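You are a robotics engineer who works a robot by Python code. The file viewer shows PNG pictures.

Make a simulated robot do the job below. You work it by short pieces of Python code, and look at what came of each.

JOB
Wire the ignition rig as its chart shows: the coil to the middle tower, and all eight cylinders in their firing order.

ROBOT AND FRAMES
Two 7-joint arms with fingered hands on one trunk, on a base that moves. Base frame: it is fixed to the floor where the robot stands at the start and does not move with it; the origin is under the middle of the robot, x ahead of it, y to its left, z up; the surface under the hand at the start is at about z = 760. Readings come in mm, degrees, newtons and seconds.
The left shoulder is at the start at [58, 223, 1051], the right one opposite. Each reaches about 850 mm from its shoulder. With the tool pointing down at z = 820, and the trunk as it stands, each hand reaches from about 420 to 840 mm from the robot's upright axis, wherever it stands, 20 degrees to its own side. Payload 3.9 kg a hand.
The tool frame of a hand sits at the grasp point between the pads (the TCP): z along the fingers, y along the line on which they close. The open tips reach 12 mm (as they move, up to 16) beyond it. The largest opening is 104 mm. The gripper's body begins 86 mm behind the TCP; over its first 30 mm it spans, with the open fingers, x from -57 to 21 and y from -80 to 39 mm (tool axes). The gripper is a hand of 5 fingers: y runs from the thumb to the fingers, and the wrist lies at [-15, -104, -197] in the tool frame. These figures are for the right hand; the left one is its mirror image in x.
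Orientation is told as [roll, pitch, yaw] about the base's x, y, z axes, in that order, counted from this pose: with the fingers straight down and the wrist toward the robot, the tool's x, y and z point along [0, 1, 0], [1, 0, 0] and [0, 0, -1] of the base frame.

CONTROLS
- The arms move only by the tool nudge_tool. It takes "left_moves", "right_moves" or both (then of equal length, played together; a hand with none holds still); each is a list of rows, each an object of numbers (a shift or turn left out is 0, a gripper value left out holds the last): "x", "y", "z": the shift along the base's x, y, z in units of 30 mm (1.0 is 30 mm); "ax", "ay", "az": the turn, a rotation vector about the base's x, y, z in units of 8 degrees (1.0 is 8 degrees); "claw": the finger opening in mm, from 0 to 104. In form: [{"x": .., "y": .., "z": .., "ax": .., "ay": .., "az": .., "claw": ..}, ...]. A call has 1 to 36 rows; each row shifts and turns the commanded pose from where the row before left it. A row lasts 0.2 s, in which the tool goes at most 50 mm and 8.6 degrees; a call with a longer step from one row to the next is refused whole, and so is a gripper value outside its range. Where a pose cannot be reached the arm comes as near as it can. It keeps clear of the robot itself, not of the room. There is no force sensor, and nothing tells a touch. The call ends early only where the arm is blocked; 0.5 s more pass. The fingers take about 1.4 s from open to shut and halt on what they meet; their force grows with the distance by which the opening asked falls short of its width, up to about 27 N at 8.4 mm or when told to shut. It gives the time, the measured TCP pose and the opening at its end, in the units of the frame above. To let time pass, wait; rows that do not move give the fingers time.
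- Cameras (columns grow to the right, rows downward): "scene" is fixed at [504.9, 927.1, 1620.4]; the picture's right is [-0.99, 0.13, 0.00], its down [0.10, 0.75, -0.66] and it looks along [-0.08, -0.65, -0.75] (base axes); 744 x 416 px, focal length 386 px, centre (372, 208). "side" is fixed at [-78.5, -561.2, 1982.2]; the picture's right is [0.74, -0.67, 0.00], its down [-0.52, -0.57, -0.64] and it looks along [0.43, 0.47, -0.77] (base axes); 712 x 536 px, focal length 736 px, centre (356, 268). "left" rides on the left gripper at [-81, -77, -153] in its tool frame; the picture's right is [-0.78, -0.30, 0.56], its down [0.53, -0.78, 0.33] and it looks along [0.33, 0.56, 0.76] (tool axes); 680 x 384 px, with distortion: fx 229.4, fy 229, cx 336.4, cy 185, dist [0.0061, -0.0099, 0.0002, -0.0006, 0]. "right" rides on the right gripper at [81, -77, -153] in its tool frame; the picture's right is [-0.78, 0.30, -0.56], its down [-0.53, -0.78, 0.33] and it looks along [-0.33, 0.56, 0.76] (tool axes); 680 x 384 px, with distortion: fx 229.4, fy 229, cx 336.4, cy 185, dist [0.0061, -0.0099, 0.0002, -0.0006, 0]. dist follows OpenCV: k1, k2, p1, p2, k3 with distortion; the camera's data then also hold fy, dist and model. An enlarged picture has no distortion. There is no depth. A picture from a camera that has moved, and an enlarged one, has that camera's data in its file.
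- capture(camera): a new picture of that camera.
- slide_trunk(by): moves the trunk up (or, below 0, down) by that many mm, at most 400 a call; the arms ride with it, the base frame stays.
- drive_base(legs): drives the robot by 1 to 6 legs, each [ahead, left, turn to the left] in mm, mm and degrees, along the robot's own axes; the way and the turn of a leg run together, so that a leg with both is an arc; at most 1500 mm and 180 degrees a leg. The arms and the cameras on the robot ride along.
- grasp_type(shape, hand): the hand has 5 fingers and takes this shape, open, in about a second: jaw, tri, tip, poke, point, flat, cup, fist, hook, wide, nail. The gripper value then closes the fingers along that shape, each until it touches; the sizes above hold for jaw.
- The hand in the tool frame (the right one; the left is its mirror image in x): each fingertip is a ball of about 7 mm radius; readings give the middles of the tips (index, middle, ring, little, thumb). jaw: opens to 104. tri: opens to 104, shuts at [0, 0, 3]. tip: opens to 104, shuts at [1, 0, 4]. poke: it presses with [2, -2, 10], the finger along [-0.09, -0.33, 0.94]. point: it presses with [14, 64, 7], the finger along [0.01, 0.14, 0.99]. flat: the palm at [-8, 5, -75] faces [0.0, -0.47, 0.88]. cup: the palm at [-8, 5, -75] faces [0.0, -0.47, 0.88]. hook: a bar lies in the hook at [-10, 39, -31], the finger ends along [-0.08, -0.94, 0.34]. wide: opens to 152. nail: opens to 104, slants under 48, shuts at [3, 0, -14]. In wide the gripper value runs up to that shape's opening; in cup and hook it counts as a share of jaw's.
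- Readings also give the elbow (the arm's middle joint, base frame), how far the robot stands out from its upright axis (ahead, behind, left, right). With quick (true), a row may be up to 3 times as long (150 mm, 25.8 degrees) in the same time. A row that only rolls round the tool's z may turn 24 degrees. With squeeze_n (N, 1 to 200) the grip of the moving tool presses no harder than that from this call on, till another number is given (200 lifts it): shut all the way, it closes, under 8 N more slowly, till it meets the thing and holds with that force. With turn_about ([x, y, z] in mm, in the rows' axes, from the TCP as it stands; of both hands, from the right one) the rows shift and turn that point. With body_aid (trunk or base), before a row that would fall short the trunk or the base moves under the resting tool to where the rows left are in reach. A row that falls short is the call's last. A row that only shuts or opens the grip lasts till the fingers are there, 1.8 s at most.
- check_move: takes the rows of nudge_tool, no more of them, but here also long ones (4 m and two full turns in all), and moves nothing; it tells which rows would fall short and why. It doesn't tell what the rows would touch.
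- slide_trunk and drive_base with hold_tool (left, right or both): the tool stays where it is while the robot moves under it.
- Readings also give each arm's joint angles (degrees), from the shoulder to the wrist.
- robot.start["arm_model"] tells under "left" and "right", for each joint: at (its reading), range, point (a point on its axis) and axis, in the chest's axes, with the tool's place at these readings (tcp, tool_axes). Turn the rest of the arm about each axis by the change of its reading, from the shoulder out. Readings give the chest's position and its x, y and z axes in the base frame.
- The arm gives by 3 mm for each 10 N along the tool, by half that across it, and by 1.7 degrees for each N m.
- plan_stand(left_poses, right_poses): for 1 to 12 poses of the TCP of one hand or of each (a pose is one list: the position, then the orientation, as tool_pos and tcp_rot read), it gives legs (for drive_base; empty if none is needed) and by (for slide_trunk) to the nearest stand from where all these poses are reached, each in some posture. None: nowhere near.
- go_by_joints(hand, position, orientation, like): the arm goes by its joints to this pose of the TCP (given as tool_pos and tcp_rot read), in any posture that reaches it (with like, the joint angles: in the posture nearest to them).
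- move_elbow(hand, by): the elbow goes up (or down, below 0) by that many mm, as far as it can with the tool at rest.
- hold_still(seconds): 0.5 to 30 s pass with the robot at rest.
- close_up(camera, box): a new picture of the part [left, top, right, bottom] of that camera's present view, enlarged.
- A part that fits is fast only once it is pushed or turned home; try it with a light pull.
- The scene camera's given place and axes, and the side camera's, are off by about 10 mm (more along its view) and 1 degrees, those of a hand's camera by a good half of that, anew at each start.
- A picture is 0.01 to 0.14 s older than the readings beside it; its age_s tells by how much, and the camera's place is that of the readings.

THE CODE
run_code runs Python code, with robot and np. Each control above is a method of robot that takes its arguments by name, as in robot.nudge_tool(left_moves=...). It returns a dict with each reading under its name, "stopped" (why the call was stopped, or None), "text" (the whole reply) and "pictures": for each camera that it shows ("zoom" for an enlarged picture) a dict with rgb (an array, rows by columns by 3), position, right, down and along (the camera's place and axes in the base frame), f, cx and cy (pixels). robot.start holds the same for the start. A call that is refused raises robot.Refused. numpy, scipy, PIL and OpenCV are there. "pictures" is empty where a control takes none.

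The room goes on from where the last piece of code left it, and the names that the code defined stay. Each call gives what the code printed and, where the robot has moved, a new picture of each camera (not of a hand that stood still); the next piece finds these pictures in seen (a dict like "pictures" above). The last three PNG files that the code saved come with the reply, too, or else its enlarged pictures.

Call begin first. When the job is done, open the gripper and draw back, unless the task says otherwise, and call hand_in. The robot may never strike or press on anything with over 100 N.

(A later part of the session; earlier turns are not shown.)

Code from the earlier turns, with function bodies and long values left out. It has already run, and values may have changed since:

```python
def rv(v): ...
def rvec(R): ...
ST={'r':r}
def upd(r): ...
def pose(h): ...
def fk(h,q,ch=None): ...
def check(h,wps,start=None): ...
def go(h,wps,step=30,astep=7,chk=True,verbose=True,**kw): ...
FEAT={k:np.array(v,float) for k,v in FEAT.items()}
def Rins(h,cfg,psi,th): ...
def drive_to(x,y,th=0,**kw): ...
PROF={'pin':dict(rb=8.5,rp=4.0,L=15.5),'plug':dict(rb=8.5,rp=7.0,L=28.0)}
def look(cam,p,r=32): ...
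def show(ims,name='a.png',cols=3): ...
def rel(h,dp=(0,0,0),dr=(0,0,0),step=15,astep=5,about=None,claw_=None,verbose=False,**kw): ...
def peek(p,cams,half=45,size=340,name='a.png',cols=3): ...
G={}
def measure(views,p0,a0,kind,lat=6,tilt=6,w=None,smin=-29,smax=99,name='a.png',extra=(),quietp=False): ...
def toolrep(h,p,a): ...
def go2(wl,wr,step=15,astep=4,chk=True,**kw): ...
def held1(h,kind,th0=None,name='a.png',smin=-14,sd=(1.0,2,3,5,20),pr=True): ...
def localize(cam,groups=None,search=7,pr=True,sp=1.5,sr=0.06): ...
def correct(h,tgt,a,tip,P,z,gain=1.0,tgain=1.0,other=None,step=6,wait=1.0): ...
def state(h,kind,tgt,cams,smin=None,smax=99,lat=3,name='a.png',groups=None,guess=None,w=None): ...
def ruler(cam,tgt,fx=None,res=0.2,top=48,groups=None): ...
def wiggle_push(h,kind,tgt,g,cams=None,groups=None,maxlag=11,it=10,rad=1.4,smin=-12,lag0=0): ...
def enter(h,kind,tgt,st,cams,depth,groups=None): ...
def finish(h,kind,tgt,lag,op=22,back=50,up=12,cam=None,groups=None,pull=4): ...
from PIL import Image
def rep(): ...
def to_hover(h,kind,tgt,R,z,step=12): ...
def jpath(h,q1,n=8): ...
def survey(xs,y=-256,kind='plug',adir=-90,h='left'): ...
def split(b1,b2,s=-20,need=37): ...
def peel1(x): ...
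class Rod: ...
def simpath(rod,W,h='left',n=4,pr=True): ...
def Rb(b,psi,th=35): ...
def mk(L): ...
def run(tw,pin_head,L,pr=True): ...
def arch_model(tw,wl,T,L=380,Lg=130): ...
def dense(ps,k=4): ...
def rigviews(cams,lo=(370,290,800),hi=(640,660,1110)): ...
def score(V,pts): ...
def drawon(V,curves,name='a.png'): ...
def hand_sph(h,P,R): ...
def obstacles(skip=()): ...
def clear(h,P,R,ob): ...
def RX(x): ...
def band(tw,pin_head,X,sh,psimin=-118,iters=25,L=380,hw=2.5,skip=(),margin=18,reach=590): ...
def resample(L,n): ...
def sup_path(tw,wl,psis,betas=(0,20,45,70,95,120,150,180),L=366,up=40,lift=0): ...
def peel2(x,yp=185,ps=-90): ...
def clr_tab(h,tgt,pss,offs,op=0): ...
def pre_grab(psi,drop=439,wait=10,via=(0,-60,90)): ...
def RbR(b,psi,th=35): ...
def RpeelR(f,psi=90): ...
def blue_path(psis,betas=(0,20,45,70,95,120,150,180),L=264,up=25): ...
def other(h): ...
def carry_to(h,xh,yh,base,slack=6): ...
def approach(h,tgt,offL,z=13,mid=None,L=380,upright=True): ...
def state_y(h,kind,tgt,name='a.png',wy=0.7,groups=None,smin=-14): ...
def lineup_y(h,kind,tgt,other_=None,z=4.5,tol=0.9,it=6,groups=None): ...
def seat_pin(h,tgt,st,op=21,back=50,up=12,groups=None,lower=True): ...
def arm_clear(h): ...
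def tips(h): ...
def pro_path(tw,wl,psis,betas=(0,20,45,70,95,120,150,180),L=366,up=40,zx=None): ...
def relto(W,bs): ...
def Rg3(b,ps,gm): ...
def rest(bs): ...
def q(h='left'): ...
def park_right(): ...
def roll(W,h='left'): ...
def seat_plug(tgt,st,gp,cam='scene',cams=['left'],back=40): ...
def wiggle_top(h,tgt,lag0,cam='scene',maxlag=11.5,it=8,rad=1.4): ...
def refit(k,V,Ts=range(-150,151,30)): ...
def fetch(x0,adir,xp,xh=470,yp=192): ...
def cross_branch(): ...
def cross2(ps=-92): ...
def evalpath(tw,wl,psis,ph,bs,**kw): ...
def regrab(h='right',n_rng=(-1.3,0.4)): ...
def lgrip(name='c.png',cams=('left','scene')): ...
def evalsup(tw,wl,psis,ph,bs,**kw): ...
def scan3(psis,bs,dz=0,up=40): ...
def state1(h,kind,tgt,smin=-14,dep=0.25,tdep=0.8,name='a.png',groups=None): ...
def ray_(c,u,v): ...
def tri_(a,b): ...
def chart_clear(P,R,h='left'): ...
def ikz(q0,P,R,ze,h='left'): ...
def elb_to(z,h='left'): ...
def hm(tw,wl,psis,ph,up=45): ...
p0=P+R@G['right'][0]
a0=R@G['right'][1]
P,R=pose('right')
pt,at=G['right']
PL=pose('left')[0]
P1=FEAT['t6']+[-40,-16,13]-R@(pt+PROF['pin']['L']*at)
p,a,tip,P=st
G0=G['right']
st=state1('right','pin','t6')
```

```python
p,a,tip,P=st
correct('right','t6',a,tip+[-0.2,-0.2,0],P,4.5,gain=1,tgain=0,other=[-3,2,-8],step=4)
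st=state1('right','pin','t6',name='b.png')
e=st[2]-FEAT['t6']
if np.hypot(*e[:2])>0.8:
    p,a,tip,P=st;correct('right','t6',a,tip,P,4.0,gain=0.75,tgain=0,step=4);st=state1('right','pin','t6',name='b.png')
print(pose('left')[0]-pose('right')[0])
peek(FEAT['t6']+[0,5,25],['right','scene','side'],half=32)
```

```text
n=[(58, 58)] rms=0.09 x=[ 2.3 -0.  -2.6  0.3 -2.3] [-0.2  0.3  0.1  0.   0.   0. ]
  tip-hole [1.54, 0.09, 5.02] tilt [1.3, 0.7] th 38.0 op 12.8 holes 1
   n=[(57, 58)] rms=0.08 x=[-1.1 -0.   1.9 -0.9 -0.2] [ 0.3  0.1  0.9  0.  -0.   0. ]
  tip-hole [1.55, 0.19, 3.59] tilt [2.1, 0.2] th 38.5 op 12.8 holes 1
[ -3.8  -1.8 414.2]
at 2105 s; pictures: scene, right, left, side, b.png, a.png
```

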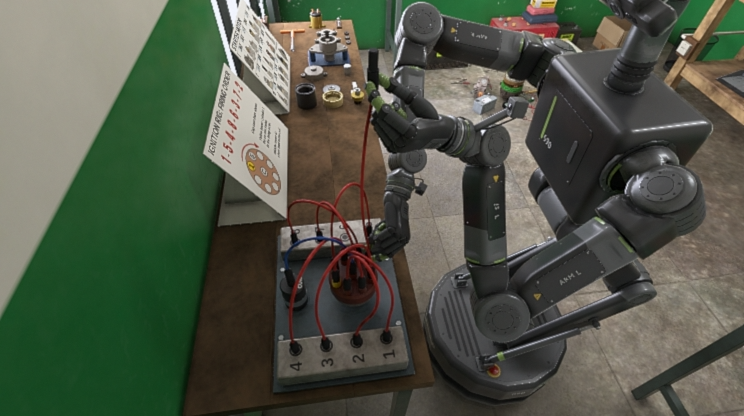

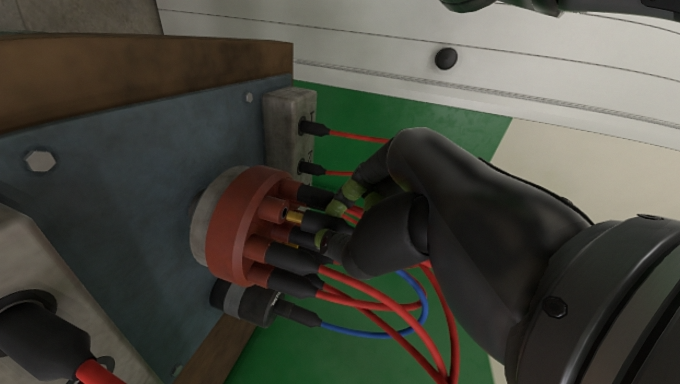

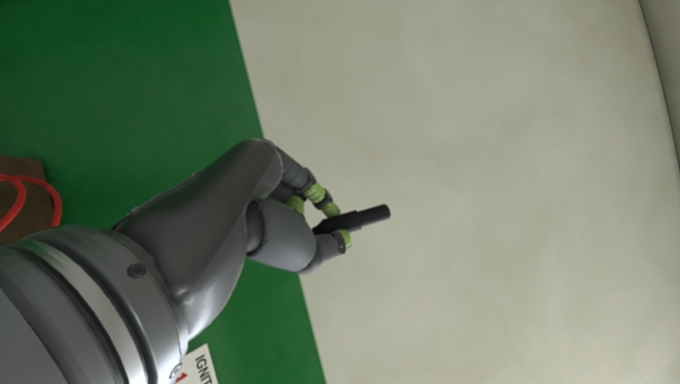

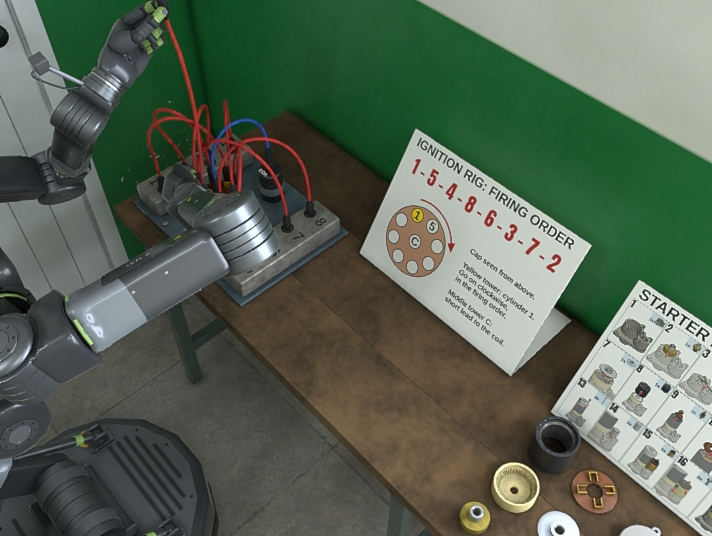

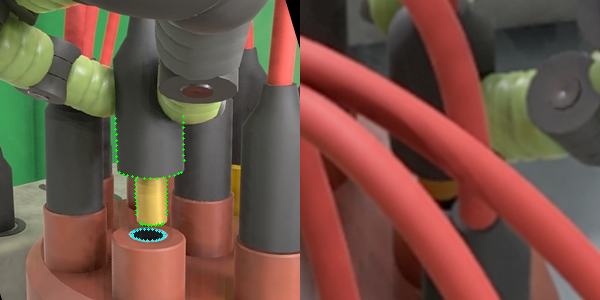

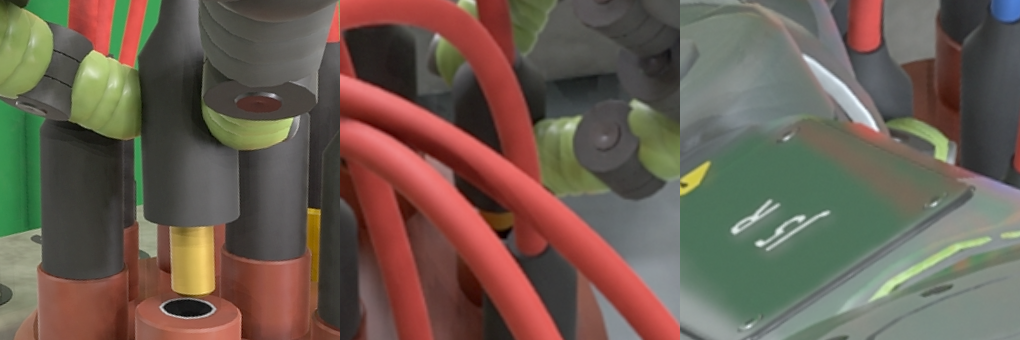

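```python
for i in range(4):
    e=st[2]-FEAT['t6']
    if np.hypot(*e[:2])<0.75: break
    P0=pose('right')[0];rel('right',[-0.8*e[0],-0.8*e[1],0]);upd(robot.hold_still(seconds=0.8));print(pose('right')[0]-P0)
    st=state1('right','pin','t6',name='b.png',tdep=0.3)
peek(FEAT['t6']+[0,5,25],['right','scene'],half=32)
```

```text
[-0.6 -0.7 -0.4]
   n=[(56, 58)] rms=0.08 x=[ 0.6 -0.  -1.6 -0.1  0. ] [0. 0. 0. 0. 0. 0.]
  tip-hole [0.19, -0.28, 3.87] tilt [2.2, 0.1] th 38.6 op 12.8 holes 0
at 2107 s; pictures: scene, side, b.png, a.png
```

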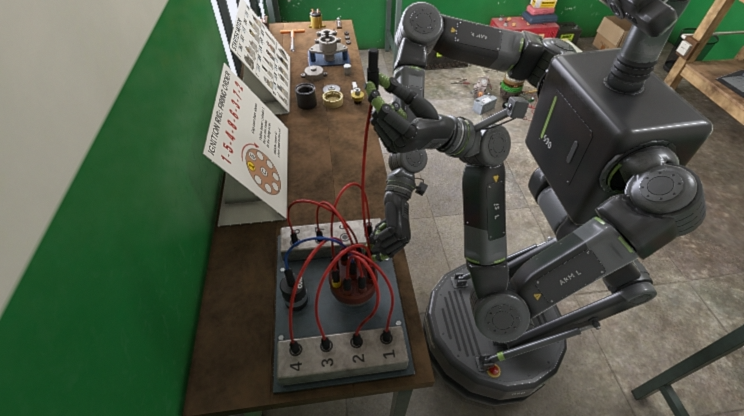

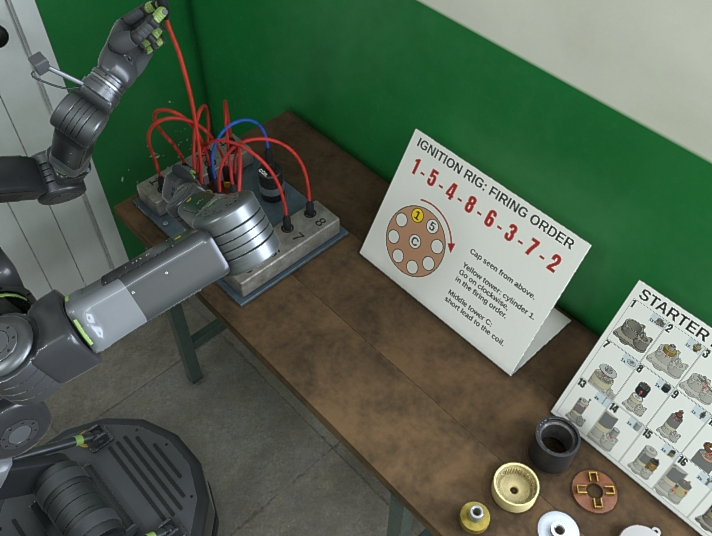

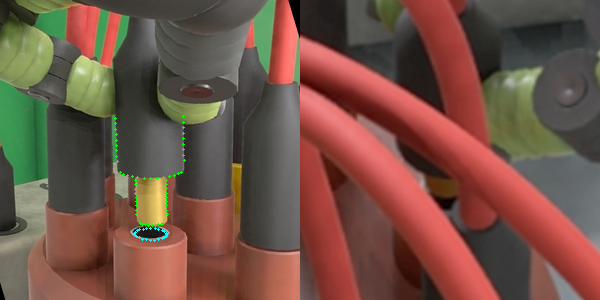

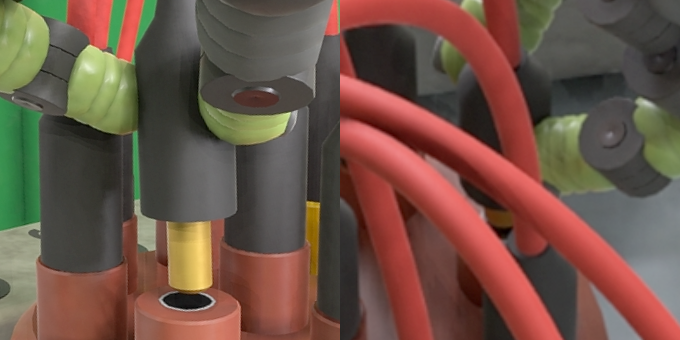

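```python
rel('left',[0,0,-7],step=4)
rel('right',[-0.4,0.35,0])
g=enter('right','pin','t6',st,['right'],4.5)
print(pose('left')[0]-pose('right')[0],pose('right')[0])
peek(FEAT['t6']+[0,5,20],['right','scene'],half=32)
```

```text
entered: gap 12.1 lat [-0.8  0.8] tilt [ 1.9 -1.8] n=[(34, 35)] rms=0.21 holes 0 gaps [12.1]
[ -1.8  -1.3 415.2] [427.9 444.4 904.8]
at 2110 s; pictures: scene, right, left, side, a.png
```

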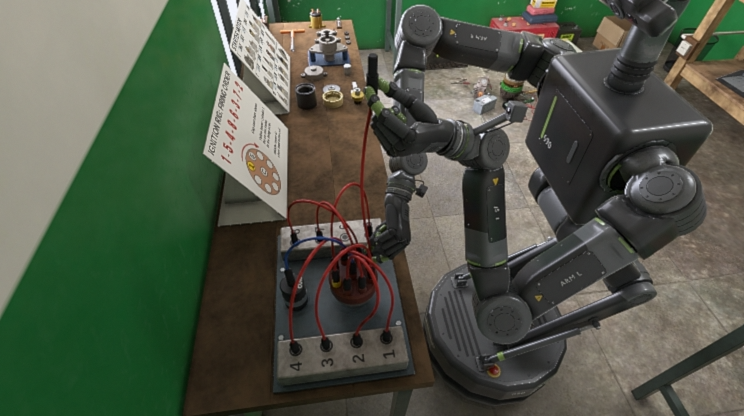

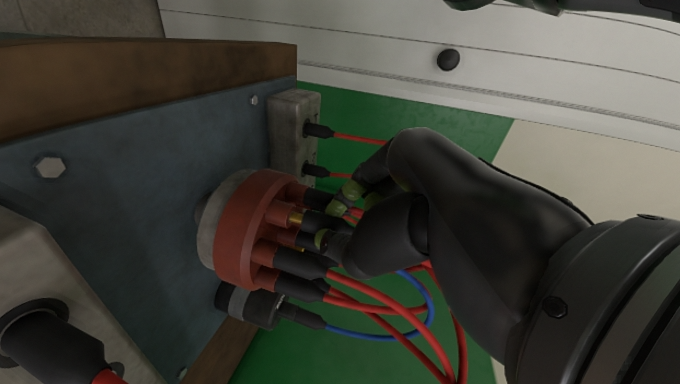

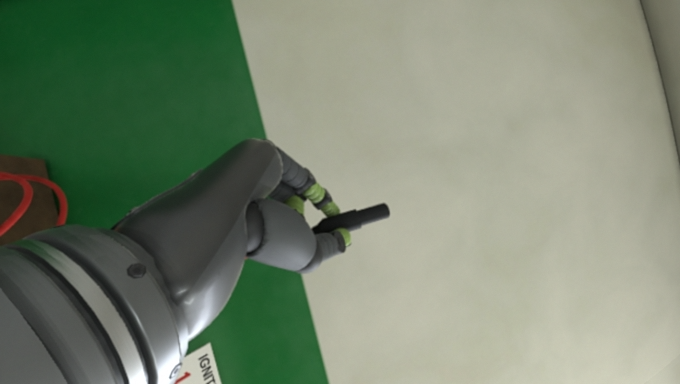

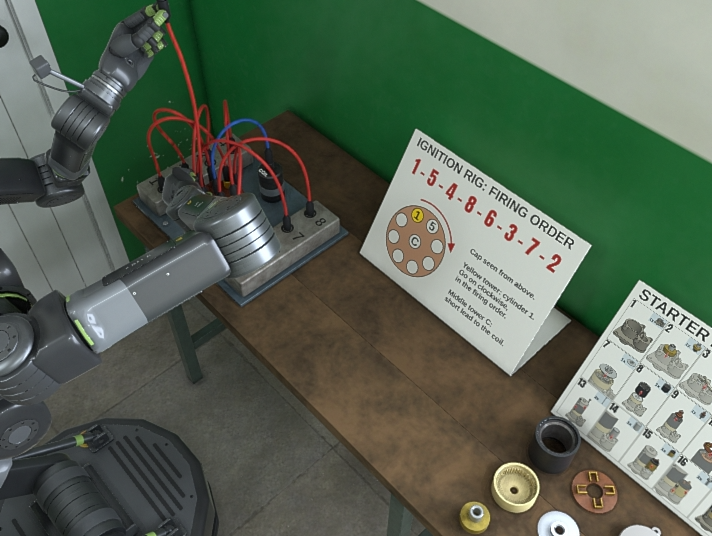

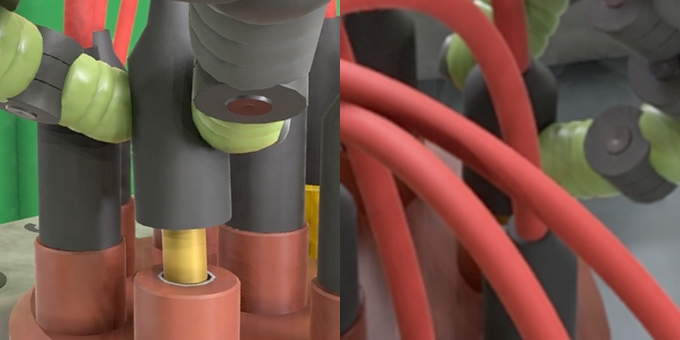

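```python
rel('left',[0,0,-12],step=4)
g,lag=wiggle_push('right','pin','t6',g,['right'],None,it=12)
Image.open('a.png').save('b.png')
print(pose('right')[0],pose('left')[0]-pose('right')[0])
show([ruler('right',k,res=0.2,top=55) for k in('t3','t6','t8')])
```

```text
gap 9.70 tilt [3.1, -3.1] lag 2.3 slip 0.3 wig 0 n=[(32, 33)] rms=0.12 holes 0 gaps [9.7]
  gap 4.70 tilt [0.9, -0.9] lag 5.9 slip -3.3 wig 0 n=[(31, 31)] rms=0.16 holes 0 gaps [4.7]
  gap 4.82 tilt [1.3, -1.2] lag 6.7 slip 1.1 wig 0 n=[(28, 29)] rms=0.05 holes 0 gaps [4.8]
  gap -1.40 tilt [0.3, -0.3] lag 7.1 slip -1.3 wig 1 n=[(27, 29)] rms=0.08 holes 0 gaps [-1.4]
[429.7 443.1 892.4] [ -5.8   1.1 416. ]
at 2116 s; pictures: scene, right, left, side, b.png, a.png
```

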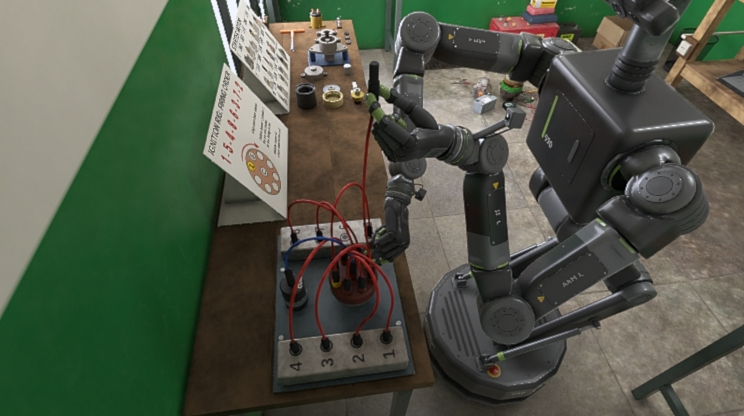

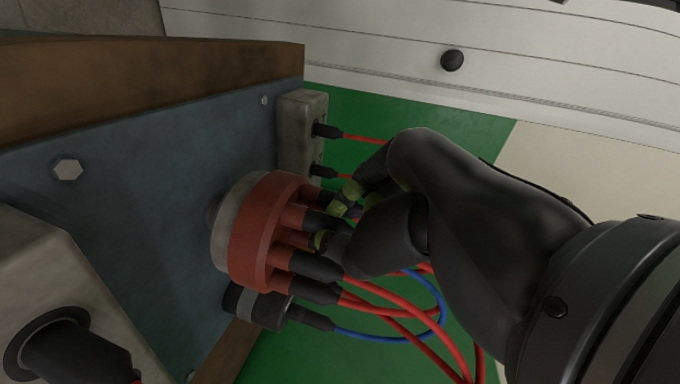

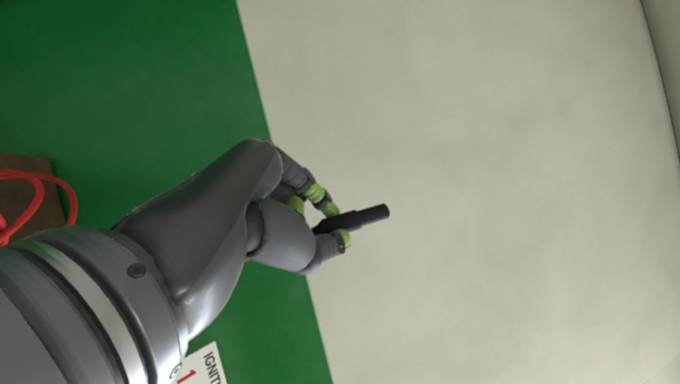

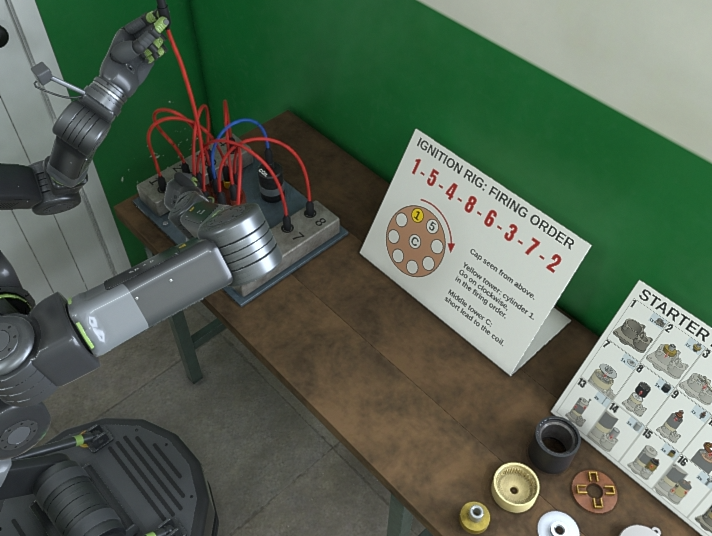

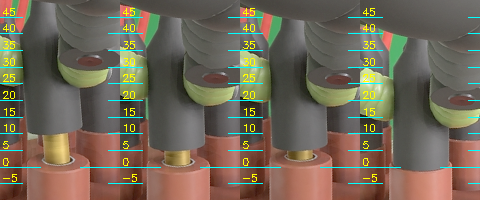

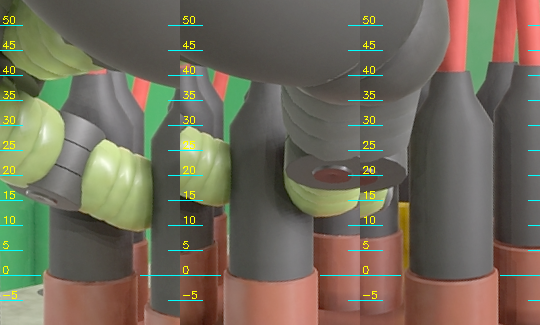

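```python
rel('left',[0,0,-5],step=3)
ims=finish('right','pin','t6',lag,op=20.5,back=50,up=12)
Image.open('a.png').save('b.png')
show([ruler('right',k,res=0.2,top=55) for k in('t3','t6','t8','t4')],cols=4)
rep()
```

```text
pressed top None [429.6 443.1 892.2]
  pulled top None [427.6 442.4 894. ]
  free top 40.0
t 2123.8 base [-73.2, 346.7, -0.1] chest [-85.1, 345.0, 1156.4] [-271.0, 120.0]
  left [428.7, 445.6, 1303.7] [-125.0, 0.2, 54.7] op 13.9 q [48.6, 13.3, -36.1, 128.2, -39.8, -68.0, 153.3] elb [196.1, 630.3, 940.4]
  right [384.3, 424.7, 907.8] [-53.6, 1.2, 111.6] op 22.7 q [108.2, 17.5, -130.1, 113.2, -14.2, -23.2, 52.1] elb [258.1, 35.0, 1227.0]
at 2124 s; pictures: scene, right, left, side, b.png, a.png
```

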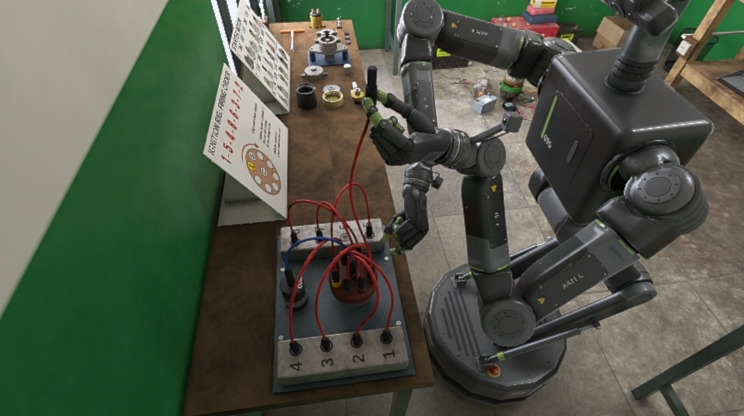

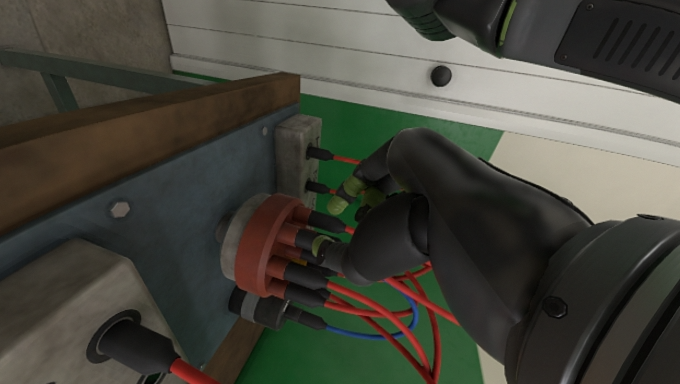

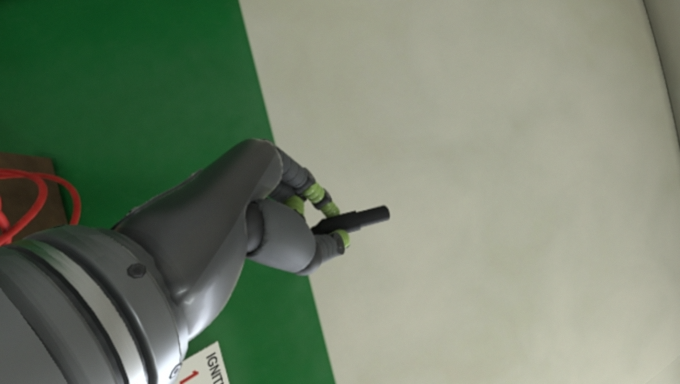

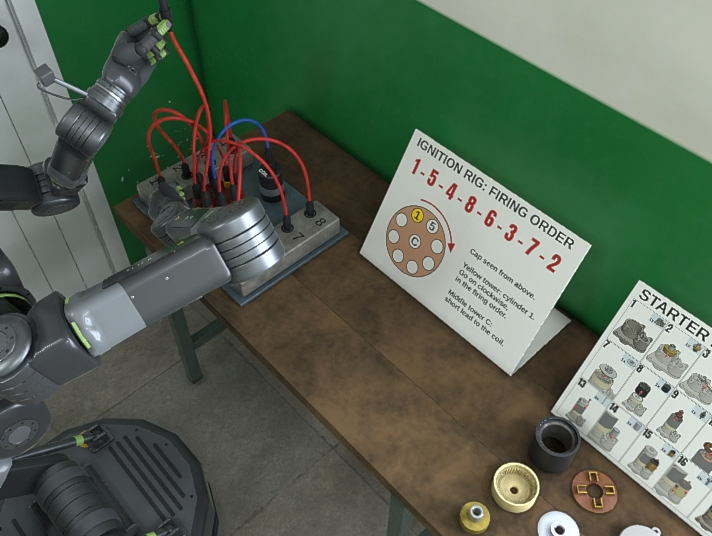

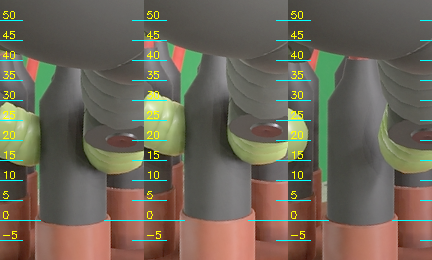

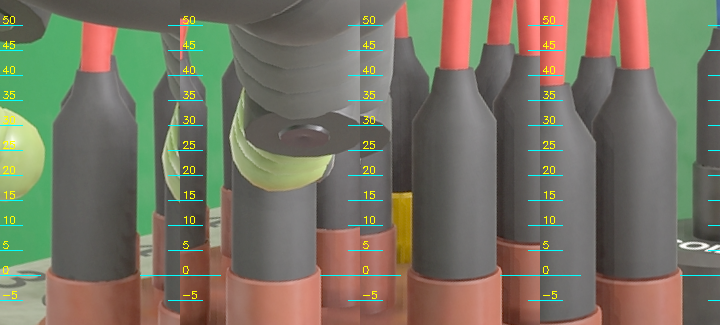

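```python
park_right()
ob=obstacles()
psis=[10,20,33,47,61,72,79,81]
W=pro_path('t6','w6',psis,up=45)
go('left',[(W[0][0],Rb(0,-30))],step=6,astep=3)
upd(robot.move_elbow(hand='left',by=60));print(q(),ST['r']['left_elbow'])
drive_to(-55,200,hold_tool='left');print(q(),ST['r']['left_elbow'],arm_clear('left'))
go('left',[(W[0][0],Rb(0,-10))],step=6,astep=4)
drive_to(-40,-120,hold_tool='left');print(q(),ST['r']['left_elbow'],arm_clear('left'))
rep();print(tips('left'));held1('left','plug',sd=(2,3,3,4,8))
```

```text
right at [ 415.6  102.1 1134.2] [-55.1  -0.5 124.7] err [-1.2  0.4 -0.8] [ 0.5  0.2 -0.3] q [132.0, 67.7, -121.3, 95.6, -20.0, 59.9, 45.6] elb [67.0, -179.7, 1233.3]
left at [ 430.9  445.2 1296.2] [-124.8    0.    60.2] err [-1.2  0.5  0.9] [0.1 0.2 0.2] q [48.1, 10.8, -37.5, 126.2, -46.7, -70.3, 152.6] elb [197.4, 614.2, 937.0]
[ 58.7  21.8 -49.8 126.1 -43.  -81.6 164.8] [220.7, 671.5, 993.7]
base [-54.8, 197.0, -0.3] L [431.4, 443.1, 1295.4] R [433.2, -45.9, 1133.1] out [514.0, 384.0, 534.0, 591.0] t 2135.4
[ 44.9  47.5 -28.5 135.9 -27.  -68.2 172.5] [137.6, 653.9, 995.6] 190
left at [ 431.9  444.8 1294.5] [-124.9   -0.2   80.3] err [-0.2  0.1 -0.8] [0.2 0.1 0.3] q [47.6, 30.6, -32.3, 131.8, -47.1, -82.3, 155.6] elb [188.7, 574.5, 961.4]
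base [-42.8, -128.1, -0.5] L [433.4, 439.7, 1295.8] R [445.9, -368.1, 1133.8] out [514.0, 383.0, 624.0, 590.0] t 2144.0
[  8.7  56.4  26.9 112.4 -17.1 -34.8 171.7] [23.8, 374.0, 981.3] 196
t 2144.0 base [-42.8, -128.1, -0.5] chest [-55.0, -124.4, 1156.4] [-272.0, 120.0]
  left [433.4, 439.7, 1295.8] [-125.0, -0.2, 79.9] op 13.6 q [8.7, 56.4, 26.9, 112.4, -17.1, -34.8, 171.7] elb [23.8, 374.0, 981.3]
  right [445.9, -368.1, 1133.8] [-55.0, -0.4, 124.6] op 22.7 q [131.7, 67.8, -121.3, 95.6, -20.0, 59.9, 45.3] elb [96.6, -647.9, 1235.9]
25.739852369429006
  t 2144.0 op 13.6 n=[(78, 81)] rms=0.10 left in tool: shoulder [-17.1   1.4  14.9] th 28.0 ay 0.8 grip s -20.5 axis pt [1.  1.1 5.3]
at 2144 s; pictures: scene, right, left, side, a.png
```

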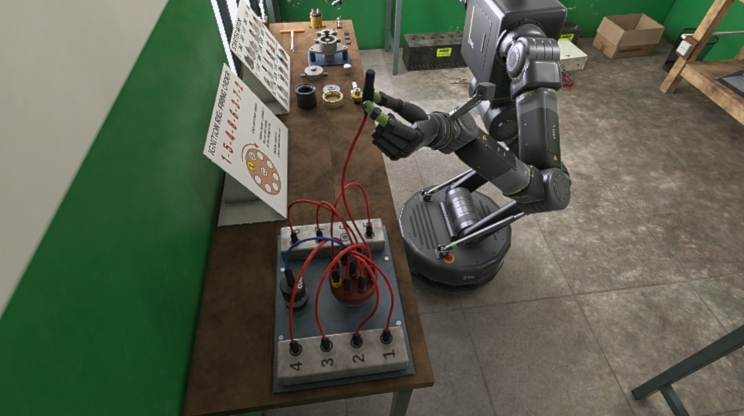

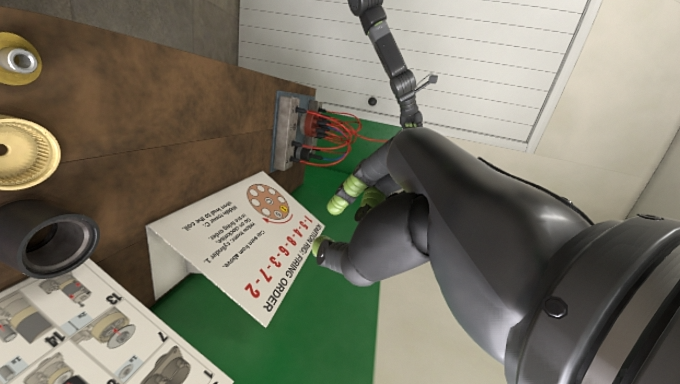

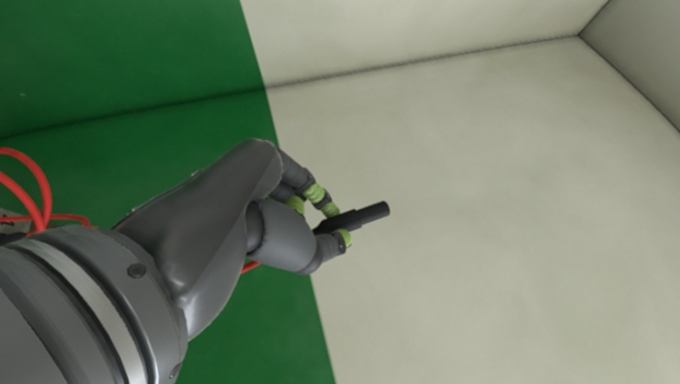

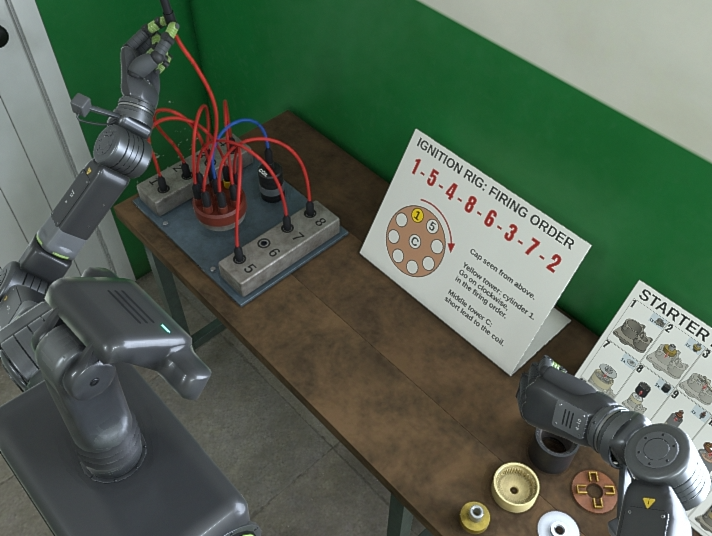

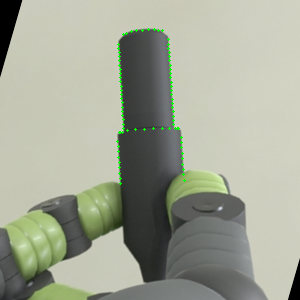

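```python
Wf=W+[(FEAT['w6']+[0,0,66],Rins('left','A',81,35)),(FEAT['w6']+[0,0,20],Rins('left','A',81,35))]
print(check('left',Wf)[1][:200])
for zes in ([980,990,1020,1060,1080,1080,1060,1040,1020,1000],[980,1020,1100,1150,1150,1150,1120,1100,1080,1060],[980,980,980,980,980,980,980,980,960,940]):
    x=q();Pp,Rr=pose('left');zp=981
    for (P,R),ze in zip(Wf,zes):
        dr=rvec(R@Rr.T);m=-99
        for t in np.linspace(0,1,5)[1:]:
            x,c=ikz(x,Pp+(np.array(P)-Pp)*t,rv(dr*t)@Rr,zp+(ze-zp)*t);m=max(m,x[5])
        Pp,Rr,zp=np.array(P,float),R,ze;print(P.round(),ze,x.round(),round(m),round(c,1),fk('left',x)[2][3].round())
    print()
```

```text
every row is in reach
left fingertips at the last pose, as now bent (base frame): [[491.0, 319.0, 831.0], [470.0, 277.0, 875.0], [468.0, 280.0, 892.0], [468.0, 283.0, 905.0], [465.0, 323.0, 830.0]]
[ 432.  445. 1295.] 980 [ 22.  54.  11. 113. -36. -57. 170.] -41 0.0 [ 68. 363. 980.]
[ 447.  405. 1287.] 990 [ 22.  56.   1. 110. -56. -58. 170.] -57 0.0 [ 65. 370. 990.]
[ 467.  361. 1256.] 1020 [ 21.  64. -12. 109. -69. -62. 159.] -59 0.0 [  54.  389. 1020.]
[ 485.  328. 1205.] 1060 [ 26.  72. -29. 112. -67. -67. 137.] -63 0.0 [  48.  406. 1060.]
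[ 497.  308. 1142.] 1080 [ 38.  75. -48. 117. -56. -70. 106.] -67 0.0 [  57.  409. 1080.]
[ 500.  300. 1073.] 1080 [ 47.  73. -59. 120. -37. -73.  76.] -69 0.0 [  75.  405. 1080.]
[494. 304. 996.] 1060 [ 47.  67. -56. 119. -13. -77.  44.] -73 0.0 [  95.  392. 1060.]
[479. 320. 937.] 1040 [ 47.  61. -50. 112.   8. -85.  14.] -78 0.0 [ 117.  376. 1040.]
[479. 320. 880.] 1020 [ 42.  59. -52. 108.   2. -80.  19.] -80 0.0 [ 111.  369. 1020.]
[479. 320. 834.] 1000 [ 37.  56. -53. 103.  -3. -76.  22.] -76 0.0 [ 107.  360. 1000.]

[ 432.  445. 1295.] 980 [ 22.  54.  11. 113. -36. -57. 170.] -41 0.0 [ 68. 363. 980.]
[ 447.  405. 1287.] 1020 [ 22.  63.  -4. 110. -54. -63. 174.] -58 0.0 [  55.  389. 1020.]
[ 467.  361. 1256.] 1100 [ 44.  78. -45. 109. -61. -77. 167.] -67 0.0 [  54.  414. 1100.]
[ 485.  328. 1205.] 1150 [  94.   79. -108.  112.  -59.  -83.  146.] -79 0.0 [  67.  416. 1150.]
[ 497.  308. 1142.] 1150 [  95.   77. -113.  117.  -50.  -81.  115.] -81 0.0 [  78.  413. 1150.]
[ 500.  300. 1073.] 1150 [  95.   73. -114.  120.  -33.  -82.   88.] -80 0.0 [  99.  406. 1150.]
[494. 304. 996.] 1120 [ 78.  70. -92. 119.  -9. -80.  56.] -79 0.0 [ 112.  399. 1120.]
[479. 320. 937.] 1100 [ 70.  66. -80. 112.  14. -82.  26.] -79 0.0 [ 129.  388. 1100.]
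[479. 320. 880.] 1080 [ 65.  64. -82. 108.   8. -79.  32.] -79 0.0 [ 133.  381. 1080.]
[479. 320. 834.] 1060 [ 60.  61. -83. 103.   3. -76.  36.] -76 0.0 [ 136.  374. 1060.]

[ 432.  445. 1295.] 980 [ 22.  54.  11. 113. -36. -57. 170.] -41 0.0 [ 68. 363. 980.]
[ 447.  405. 1287.] 980 [ 22.  54.   3. 110. -57. -55. 168.] -55 0.0 [ 69. 363. 980.]
[ 467.  361. 1256.] 980 [ 19.  55.  -3. 109. -73. -53. 156.] -53 0.0 [ 60. 366. 980.]
[ 485.  328. 1205.] 980 [ 15.  56.  -6. 112. -75. -50. 130.] -50 0.0 [ 46. 369. 980.]
[ 497.  308. 1142.] 980 [ 14.  57. -11. 117. -61. -51.  93.] -50 0.0 [ 41. 370. 980.]
[ 500.  300. 1073.] 980 [ 18.  57. -19. 120. -41. -60.  58.] -52 0.0 [ 53. 367. 980.]
[494. 304. 996.] 980 [ 25.  55. -26. 119. -18. -73.  26.] -62 0.0 [ 79. 360. 980.]
[479. 320. 937.] 980 [ 33.  51. -29. 112.   1. -86.   0.] -76 0.0 [109. 347. 980.]
[479. 320. 880.] 960 [ 27.  49. -30. 108.  -4. -80.   5.] -80 0.0 [ 94. 339. 960.]
[479. 320. 834.] 940 [ 23.  46. -30. 103. -10. -74.   7.] -74 0.0 [ 84. 326. 940.]
at 2144 s; pictures: scene, side
```

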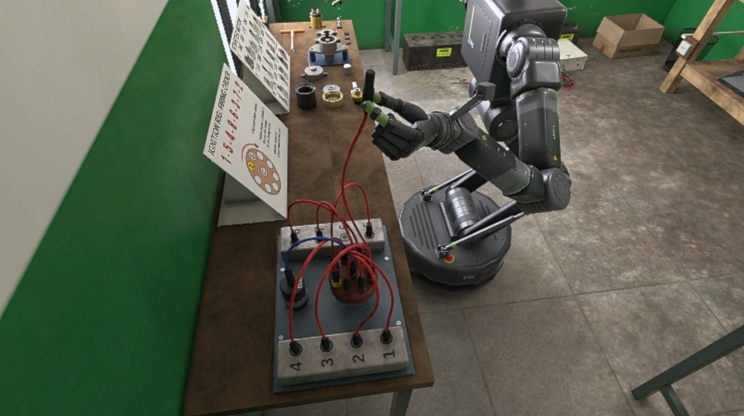

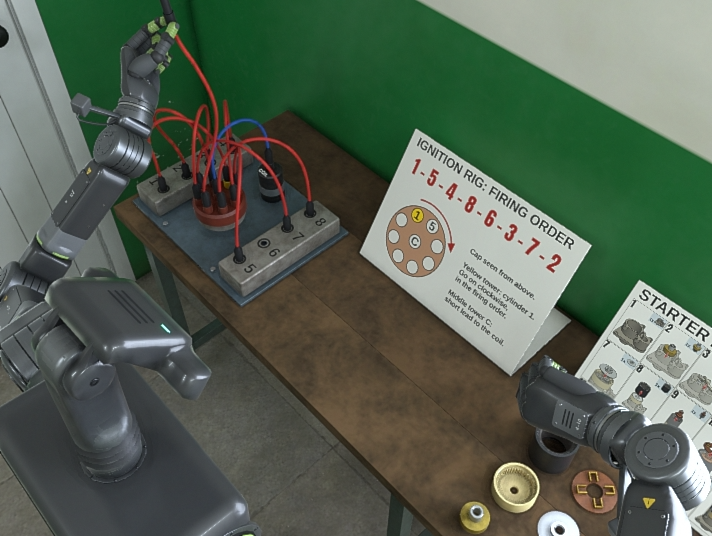

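```python
for i,w in enumerate(W[:6]):
    roll([w])
    if q()[5]>-35 and i>0: upd(robot.move_elbow(hand='left',by=60));print('   elbow',q(),ST['r']['left_elbow'])
    assert q()[5]<-20
print(tips('left'))
P,R=pose('left');p0=P+R@G['left'][0];a0=R@G['left'][1]
p,a,fits=measure([look(c,p0,45) for c in ['left','scene']],p0,a0,'plug',lat=5,tilt=8,name='a.png',smin=[-12,-8]);toolrep('left',p,a)
```

```text
[431.2, 444.0, 1294.4] [ 29.4  34.2  21.6 113.3 -33.6 -44.5 147.1] [123.6, 285.9, 927.0] arm clear 165
   [447.7, 404.0, 1288.1] [ 27.8  31.1  17.7 110.6 -57.8 -34.6 148.1] [122.3, 270.2, 913.6] arm clear 130
   elbow [ 22.   51.4   5.3 110.6 -56.6 -53.5 165.7] [72.8, 352.5, 968.7]
   [468.7, 358.4, 1256.3] [ 19.2  48.8   2.6 109.4 -74.7 -46.3 152.1] [69.9, 345.0, 953.1] arm clear 100
   [484.6, 327.8, 1205.2] [ 13.9  53.2  -2.6 111.6 -76.9 -46.7 130.4] [45.2, 358.8, 968.1] arm clear 94
   [494.3, 309.8, 1142.3] [ 12.7  56.9 -10.  117.4 -60.6 -51.3  92.8] [38.5, 372.5, 980.1] arm clear 115
   [501.5, 299.2, 1073.0] [ 18.9  58.9 -21.3 120.2 -39.9 -60.6  59.3] [57.3, 374.4, 991.7] arm clear 133
25.38385313540874
boot [ 520.8  295.1 1060.8] axis% [ 78.4 -34.2 -51.8] miss [(-0.2, -0.1), (-0.2, 0.3)] ang [0.0, 0.1] ['n=[(77, 79)] rms=0.17', 'n=[(61, 67)] rms=0.12']
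left in tool: shoulder [-17.7  -0.6  15. ] th 30.4 ay -0.8 grip s -21.1 axis pt [ 0.5 -0.3  4.3]
at 2156 s; pictures: scene, left, side, a.png
```

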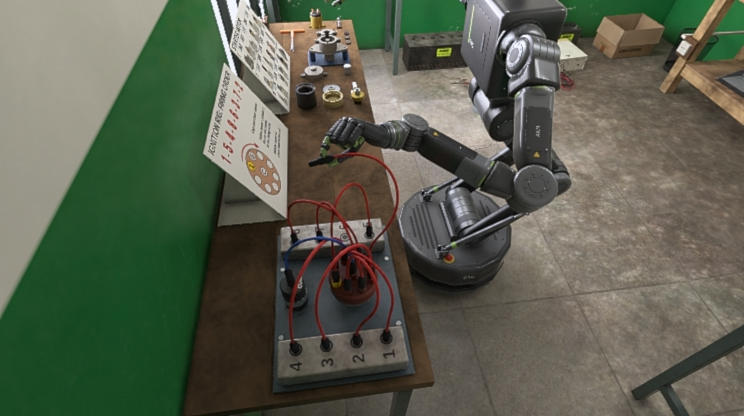

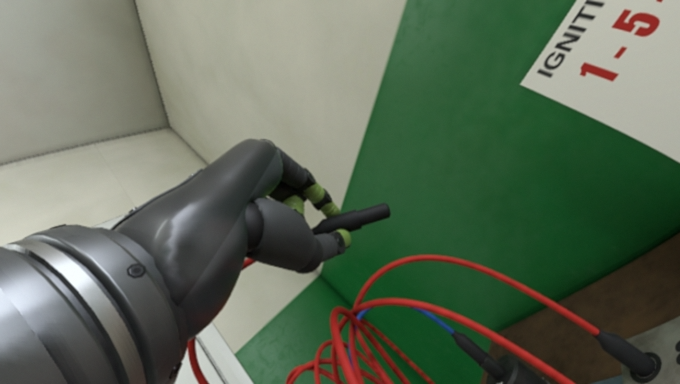

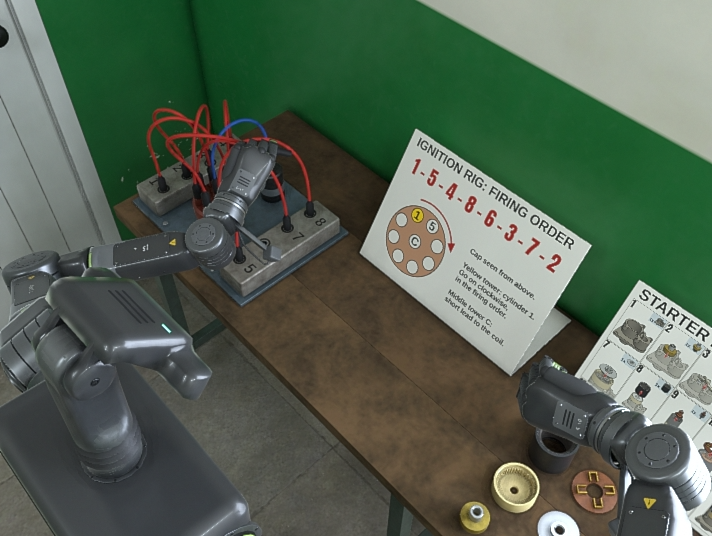

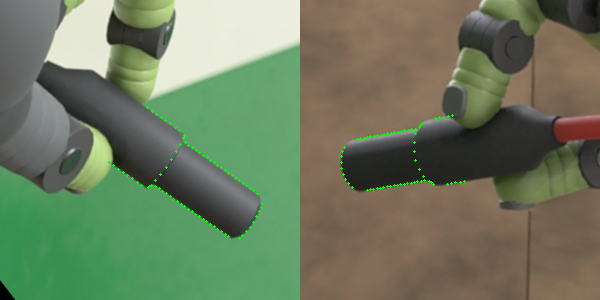

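```python
R81=Rins('left','A',81,33)
roll([W[6],(W[7][0]+[5,-6,0],R81)])
print(tips('left'))
gp=[['w6']]
st=state('left','plug','w6',['left','scene'],smin=[-12,-8],groups=gp,lat=4)
peek(pose('left')[0],['left','scene','side'],half=70,name='b.png')
```

```text
[493.6, 304.5, 995.5] [ 27.1  57.6 -29.8 119.4 -17.7 -73.9  30. ] [79.7, 368.1, 993.5] arm clear 141
   [484.0, 313.6, 937.8] [ 38.1  53.9 -37.3 111.2   1.5 -86.6   5.3] [118.7, 353.1, 998.7] arm clear 123
25.38385313540874
boot [484.5 316.9 914.7] axis% [   0.3   -2.1 -100. ] miss [(-0.0, 0.0), (-0.0, -0.1)] ang [-0.0, 0.0] ['n=[(76, 79)] rms=0.13', 'n=[(42, 63)] rms=0.19']
  tip-hole [5.6, -4.17, 72.59] shoulder-hole [5.5, -3.6, 100.3] tilt [0.2, -1.2] | th 32.3 ay 0.3 s -20.9 axpt [ 0.7 -0.8  4.6] op 11.8 holes [1, 99]
at 2159 s; pictures: scene, left, side, a.png, b.png
```

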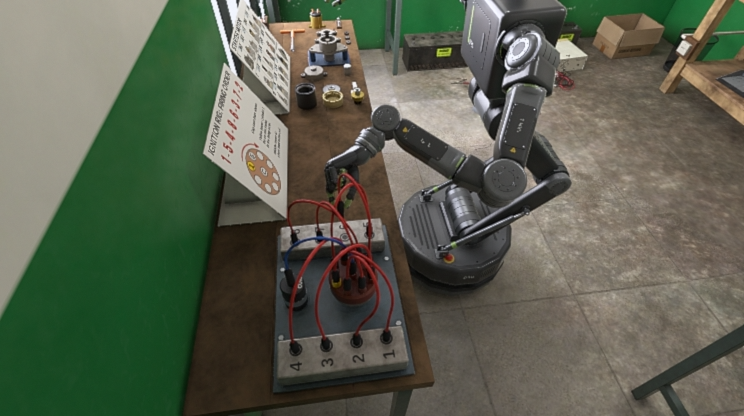

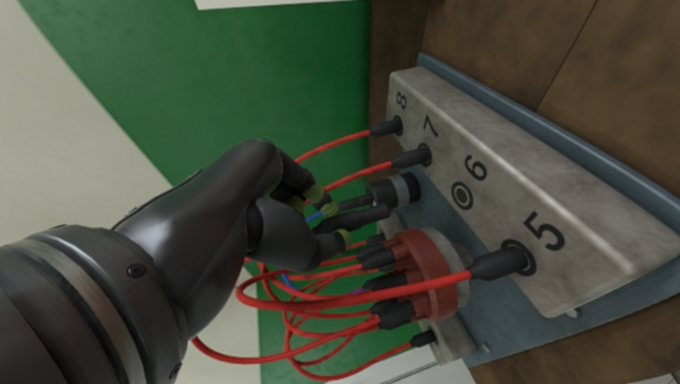

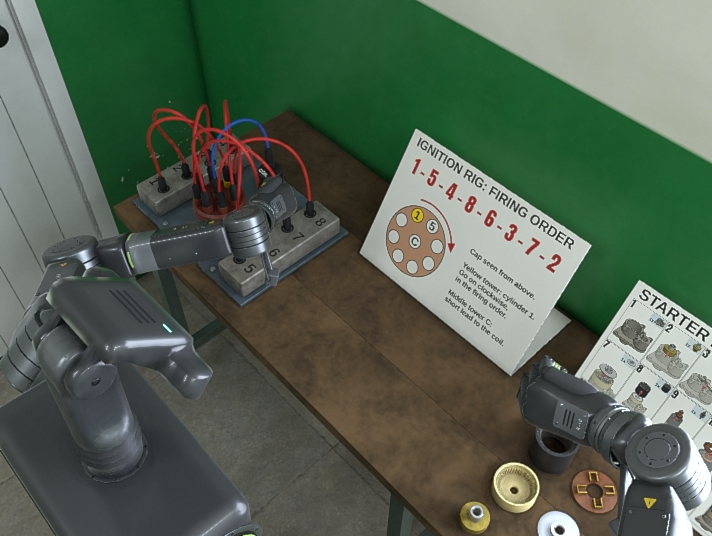

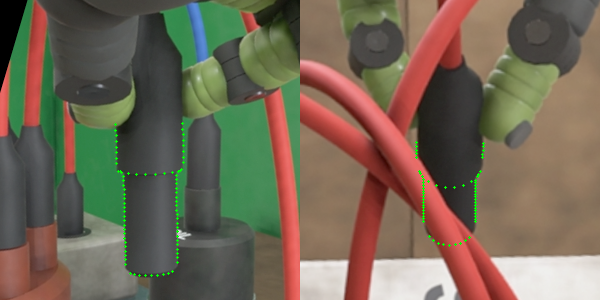

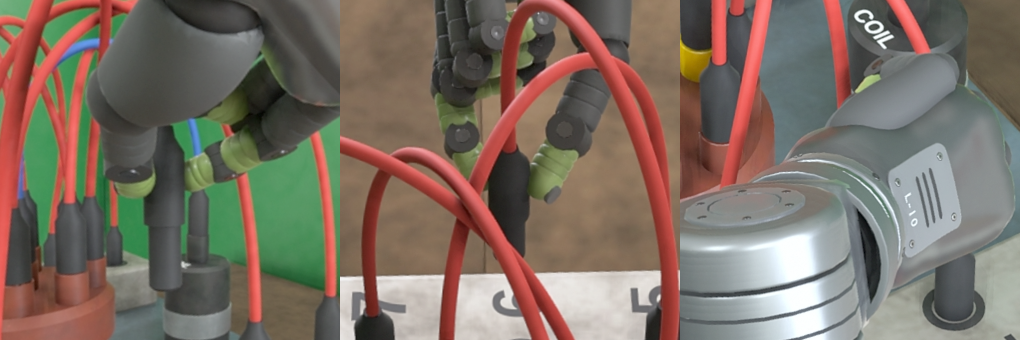

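```python
to_hover('left','plug','w6',Rins('left','A',81,33),16,step=9)
st=state('left','plug','w6',['left','scene'],smin=[-12,-8],groups=gp)
print(localize('left',gp,pr=True)[1],tips('left'))
peek(FEAT['w6']+[0,0,35],['left','scene','side'],half=50,name='b.png')
```

```text
left at [480.2 317.  881. ] [57.1 -0.1 -8.8] err [ 1.2  0.2 -0.2] [ 0.1 -0.1  0.2] q [32.0, 53.1, -39.1, 107.9, -4.5, -81.1, 10.7] elb [102.4, 351.8, 982.4]
boot [479.4 321.1 858.6] axis% [  -0.3   -0.1 -100. ] miss [(-0.0, 0.0), (-0.0, -0.1)] ang [0.0, 0.0] ['n=[(76, 79)] rms=0.10', 'n=[(42, 63)] rms=0.11']
  tip-hole [0.31, 0.61, 16.49] shoulder-hole [0.4, 0.6, 44.2] tilt [-0.2, -0.1] | th 32.8 ay -0.4 s -21.0 axpt [ 0.4 -1.5  4.2] op 11.8 holes [1, 99]
  loc left [-0.14, 0.09, -0.0] [0.0, 0.0, 0.0] {'w6': 0.0}
[-0.1  0.1 -0.   0.   0.   0. ] 25.38385313540874
at 2162 s; pictures: scene, left, side, a.png, b.png
```

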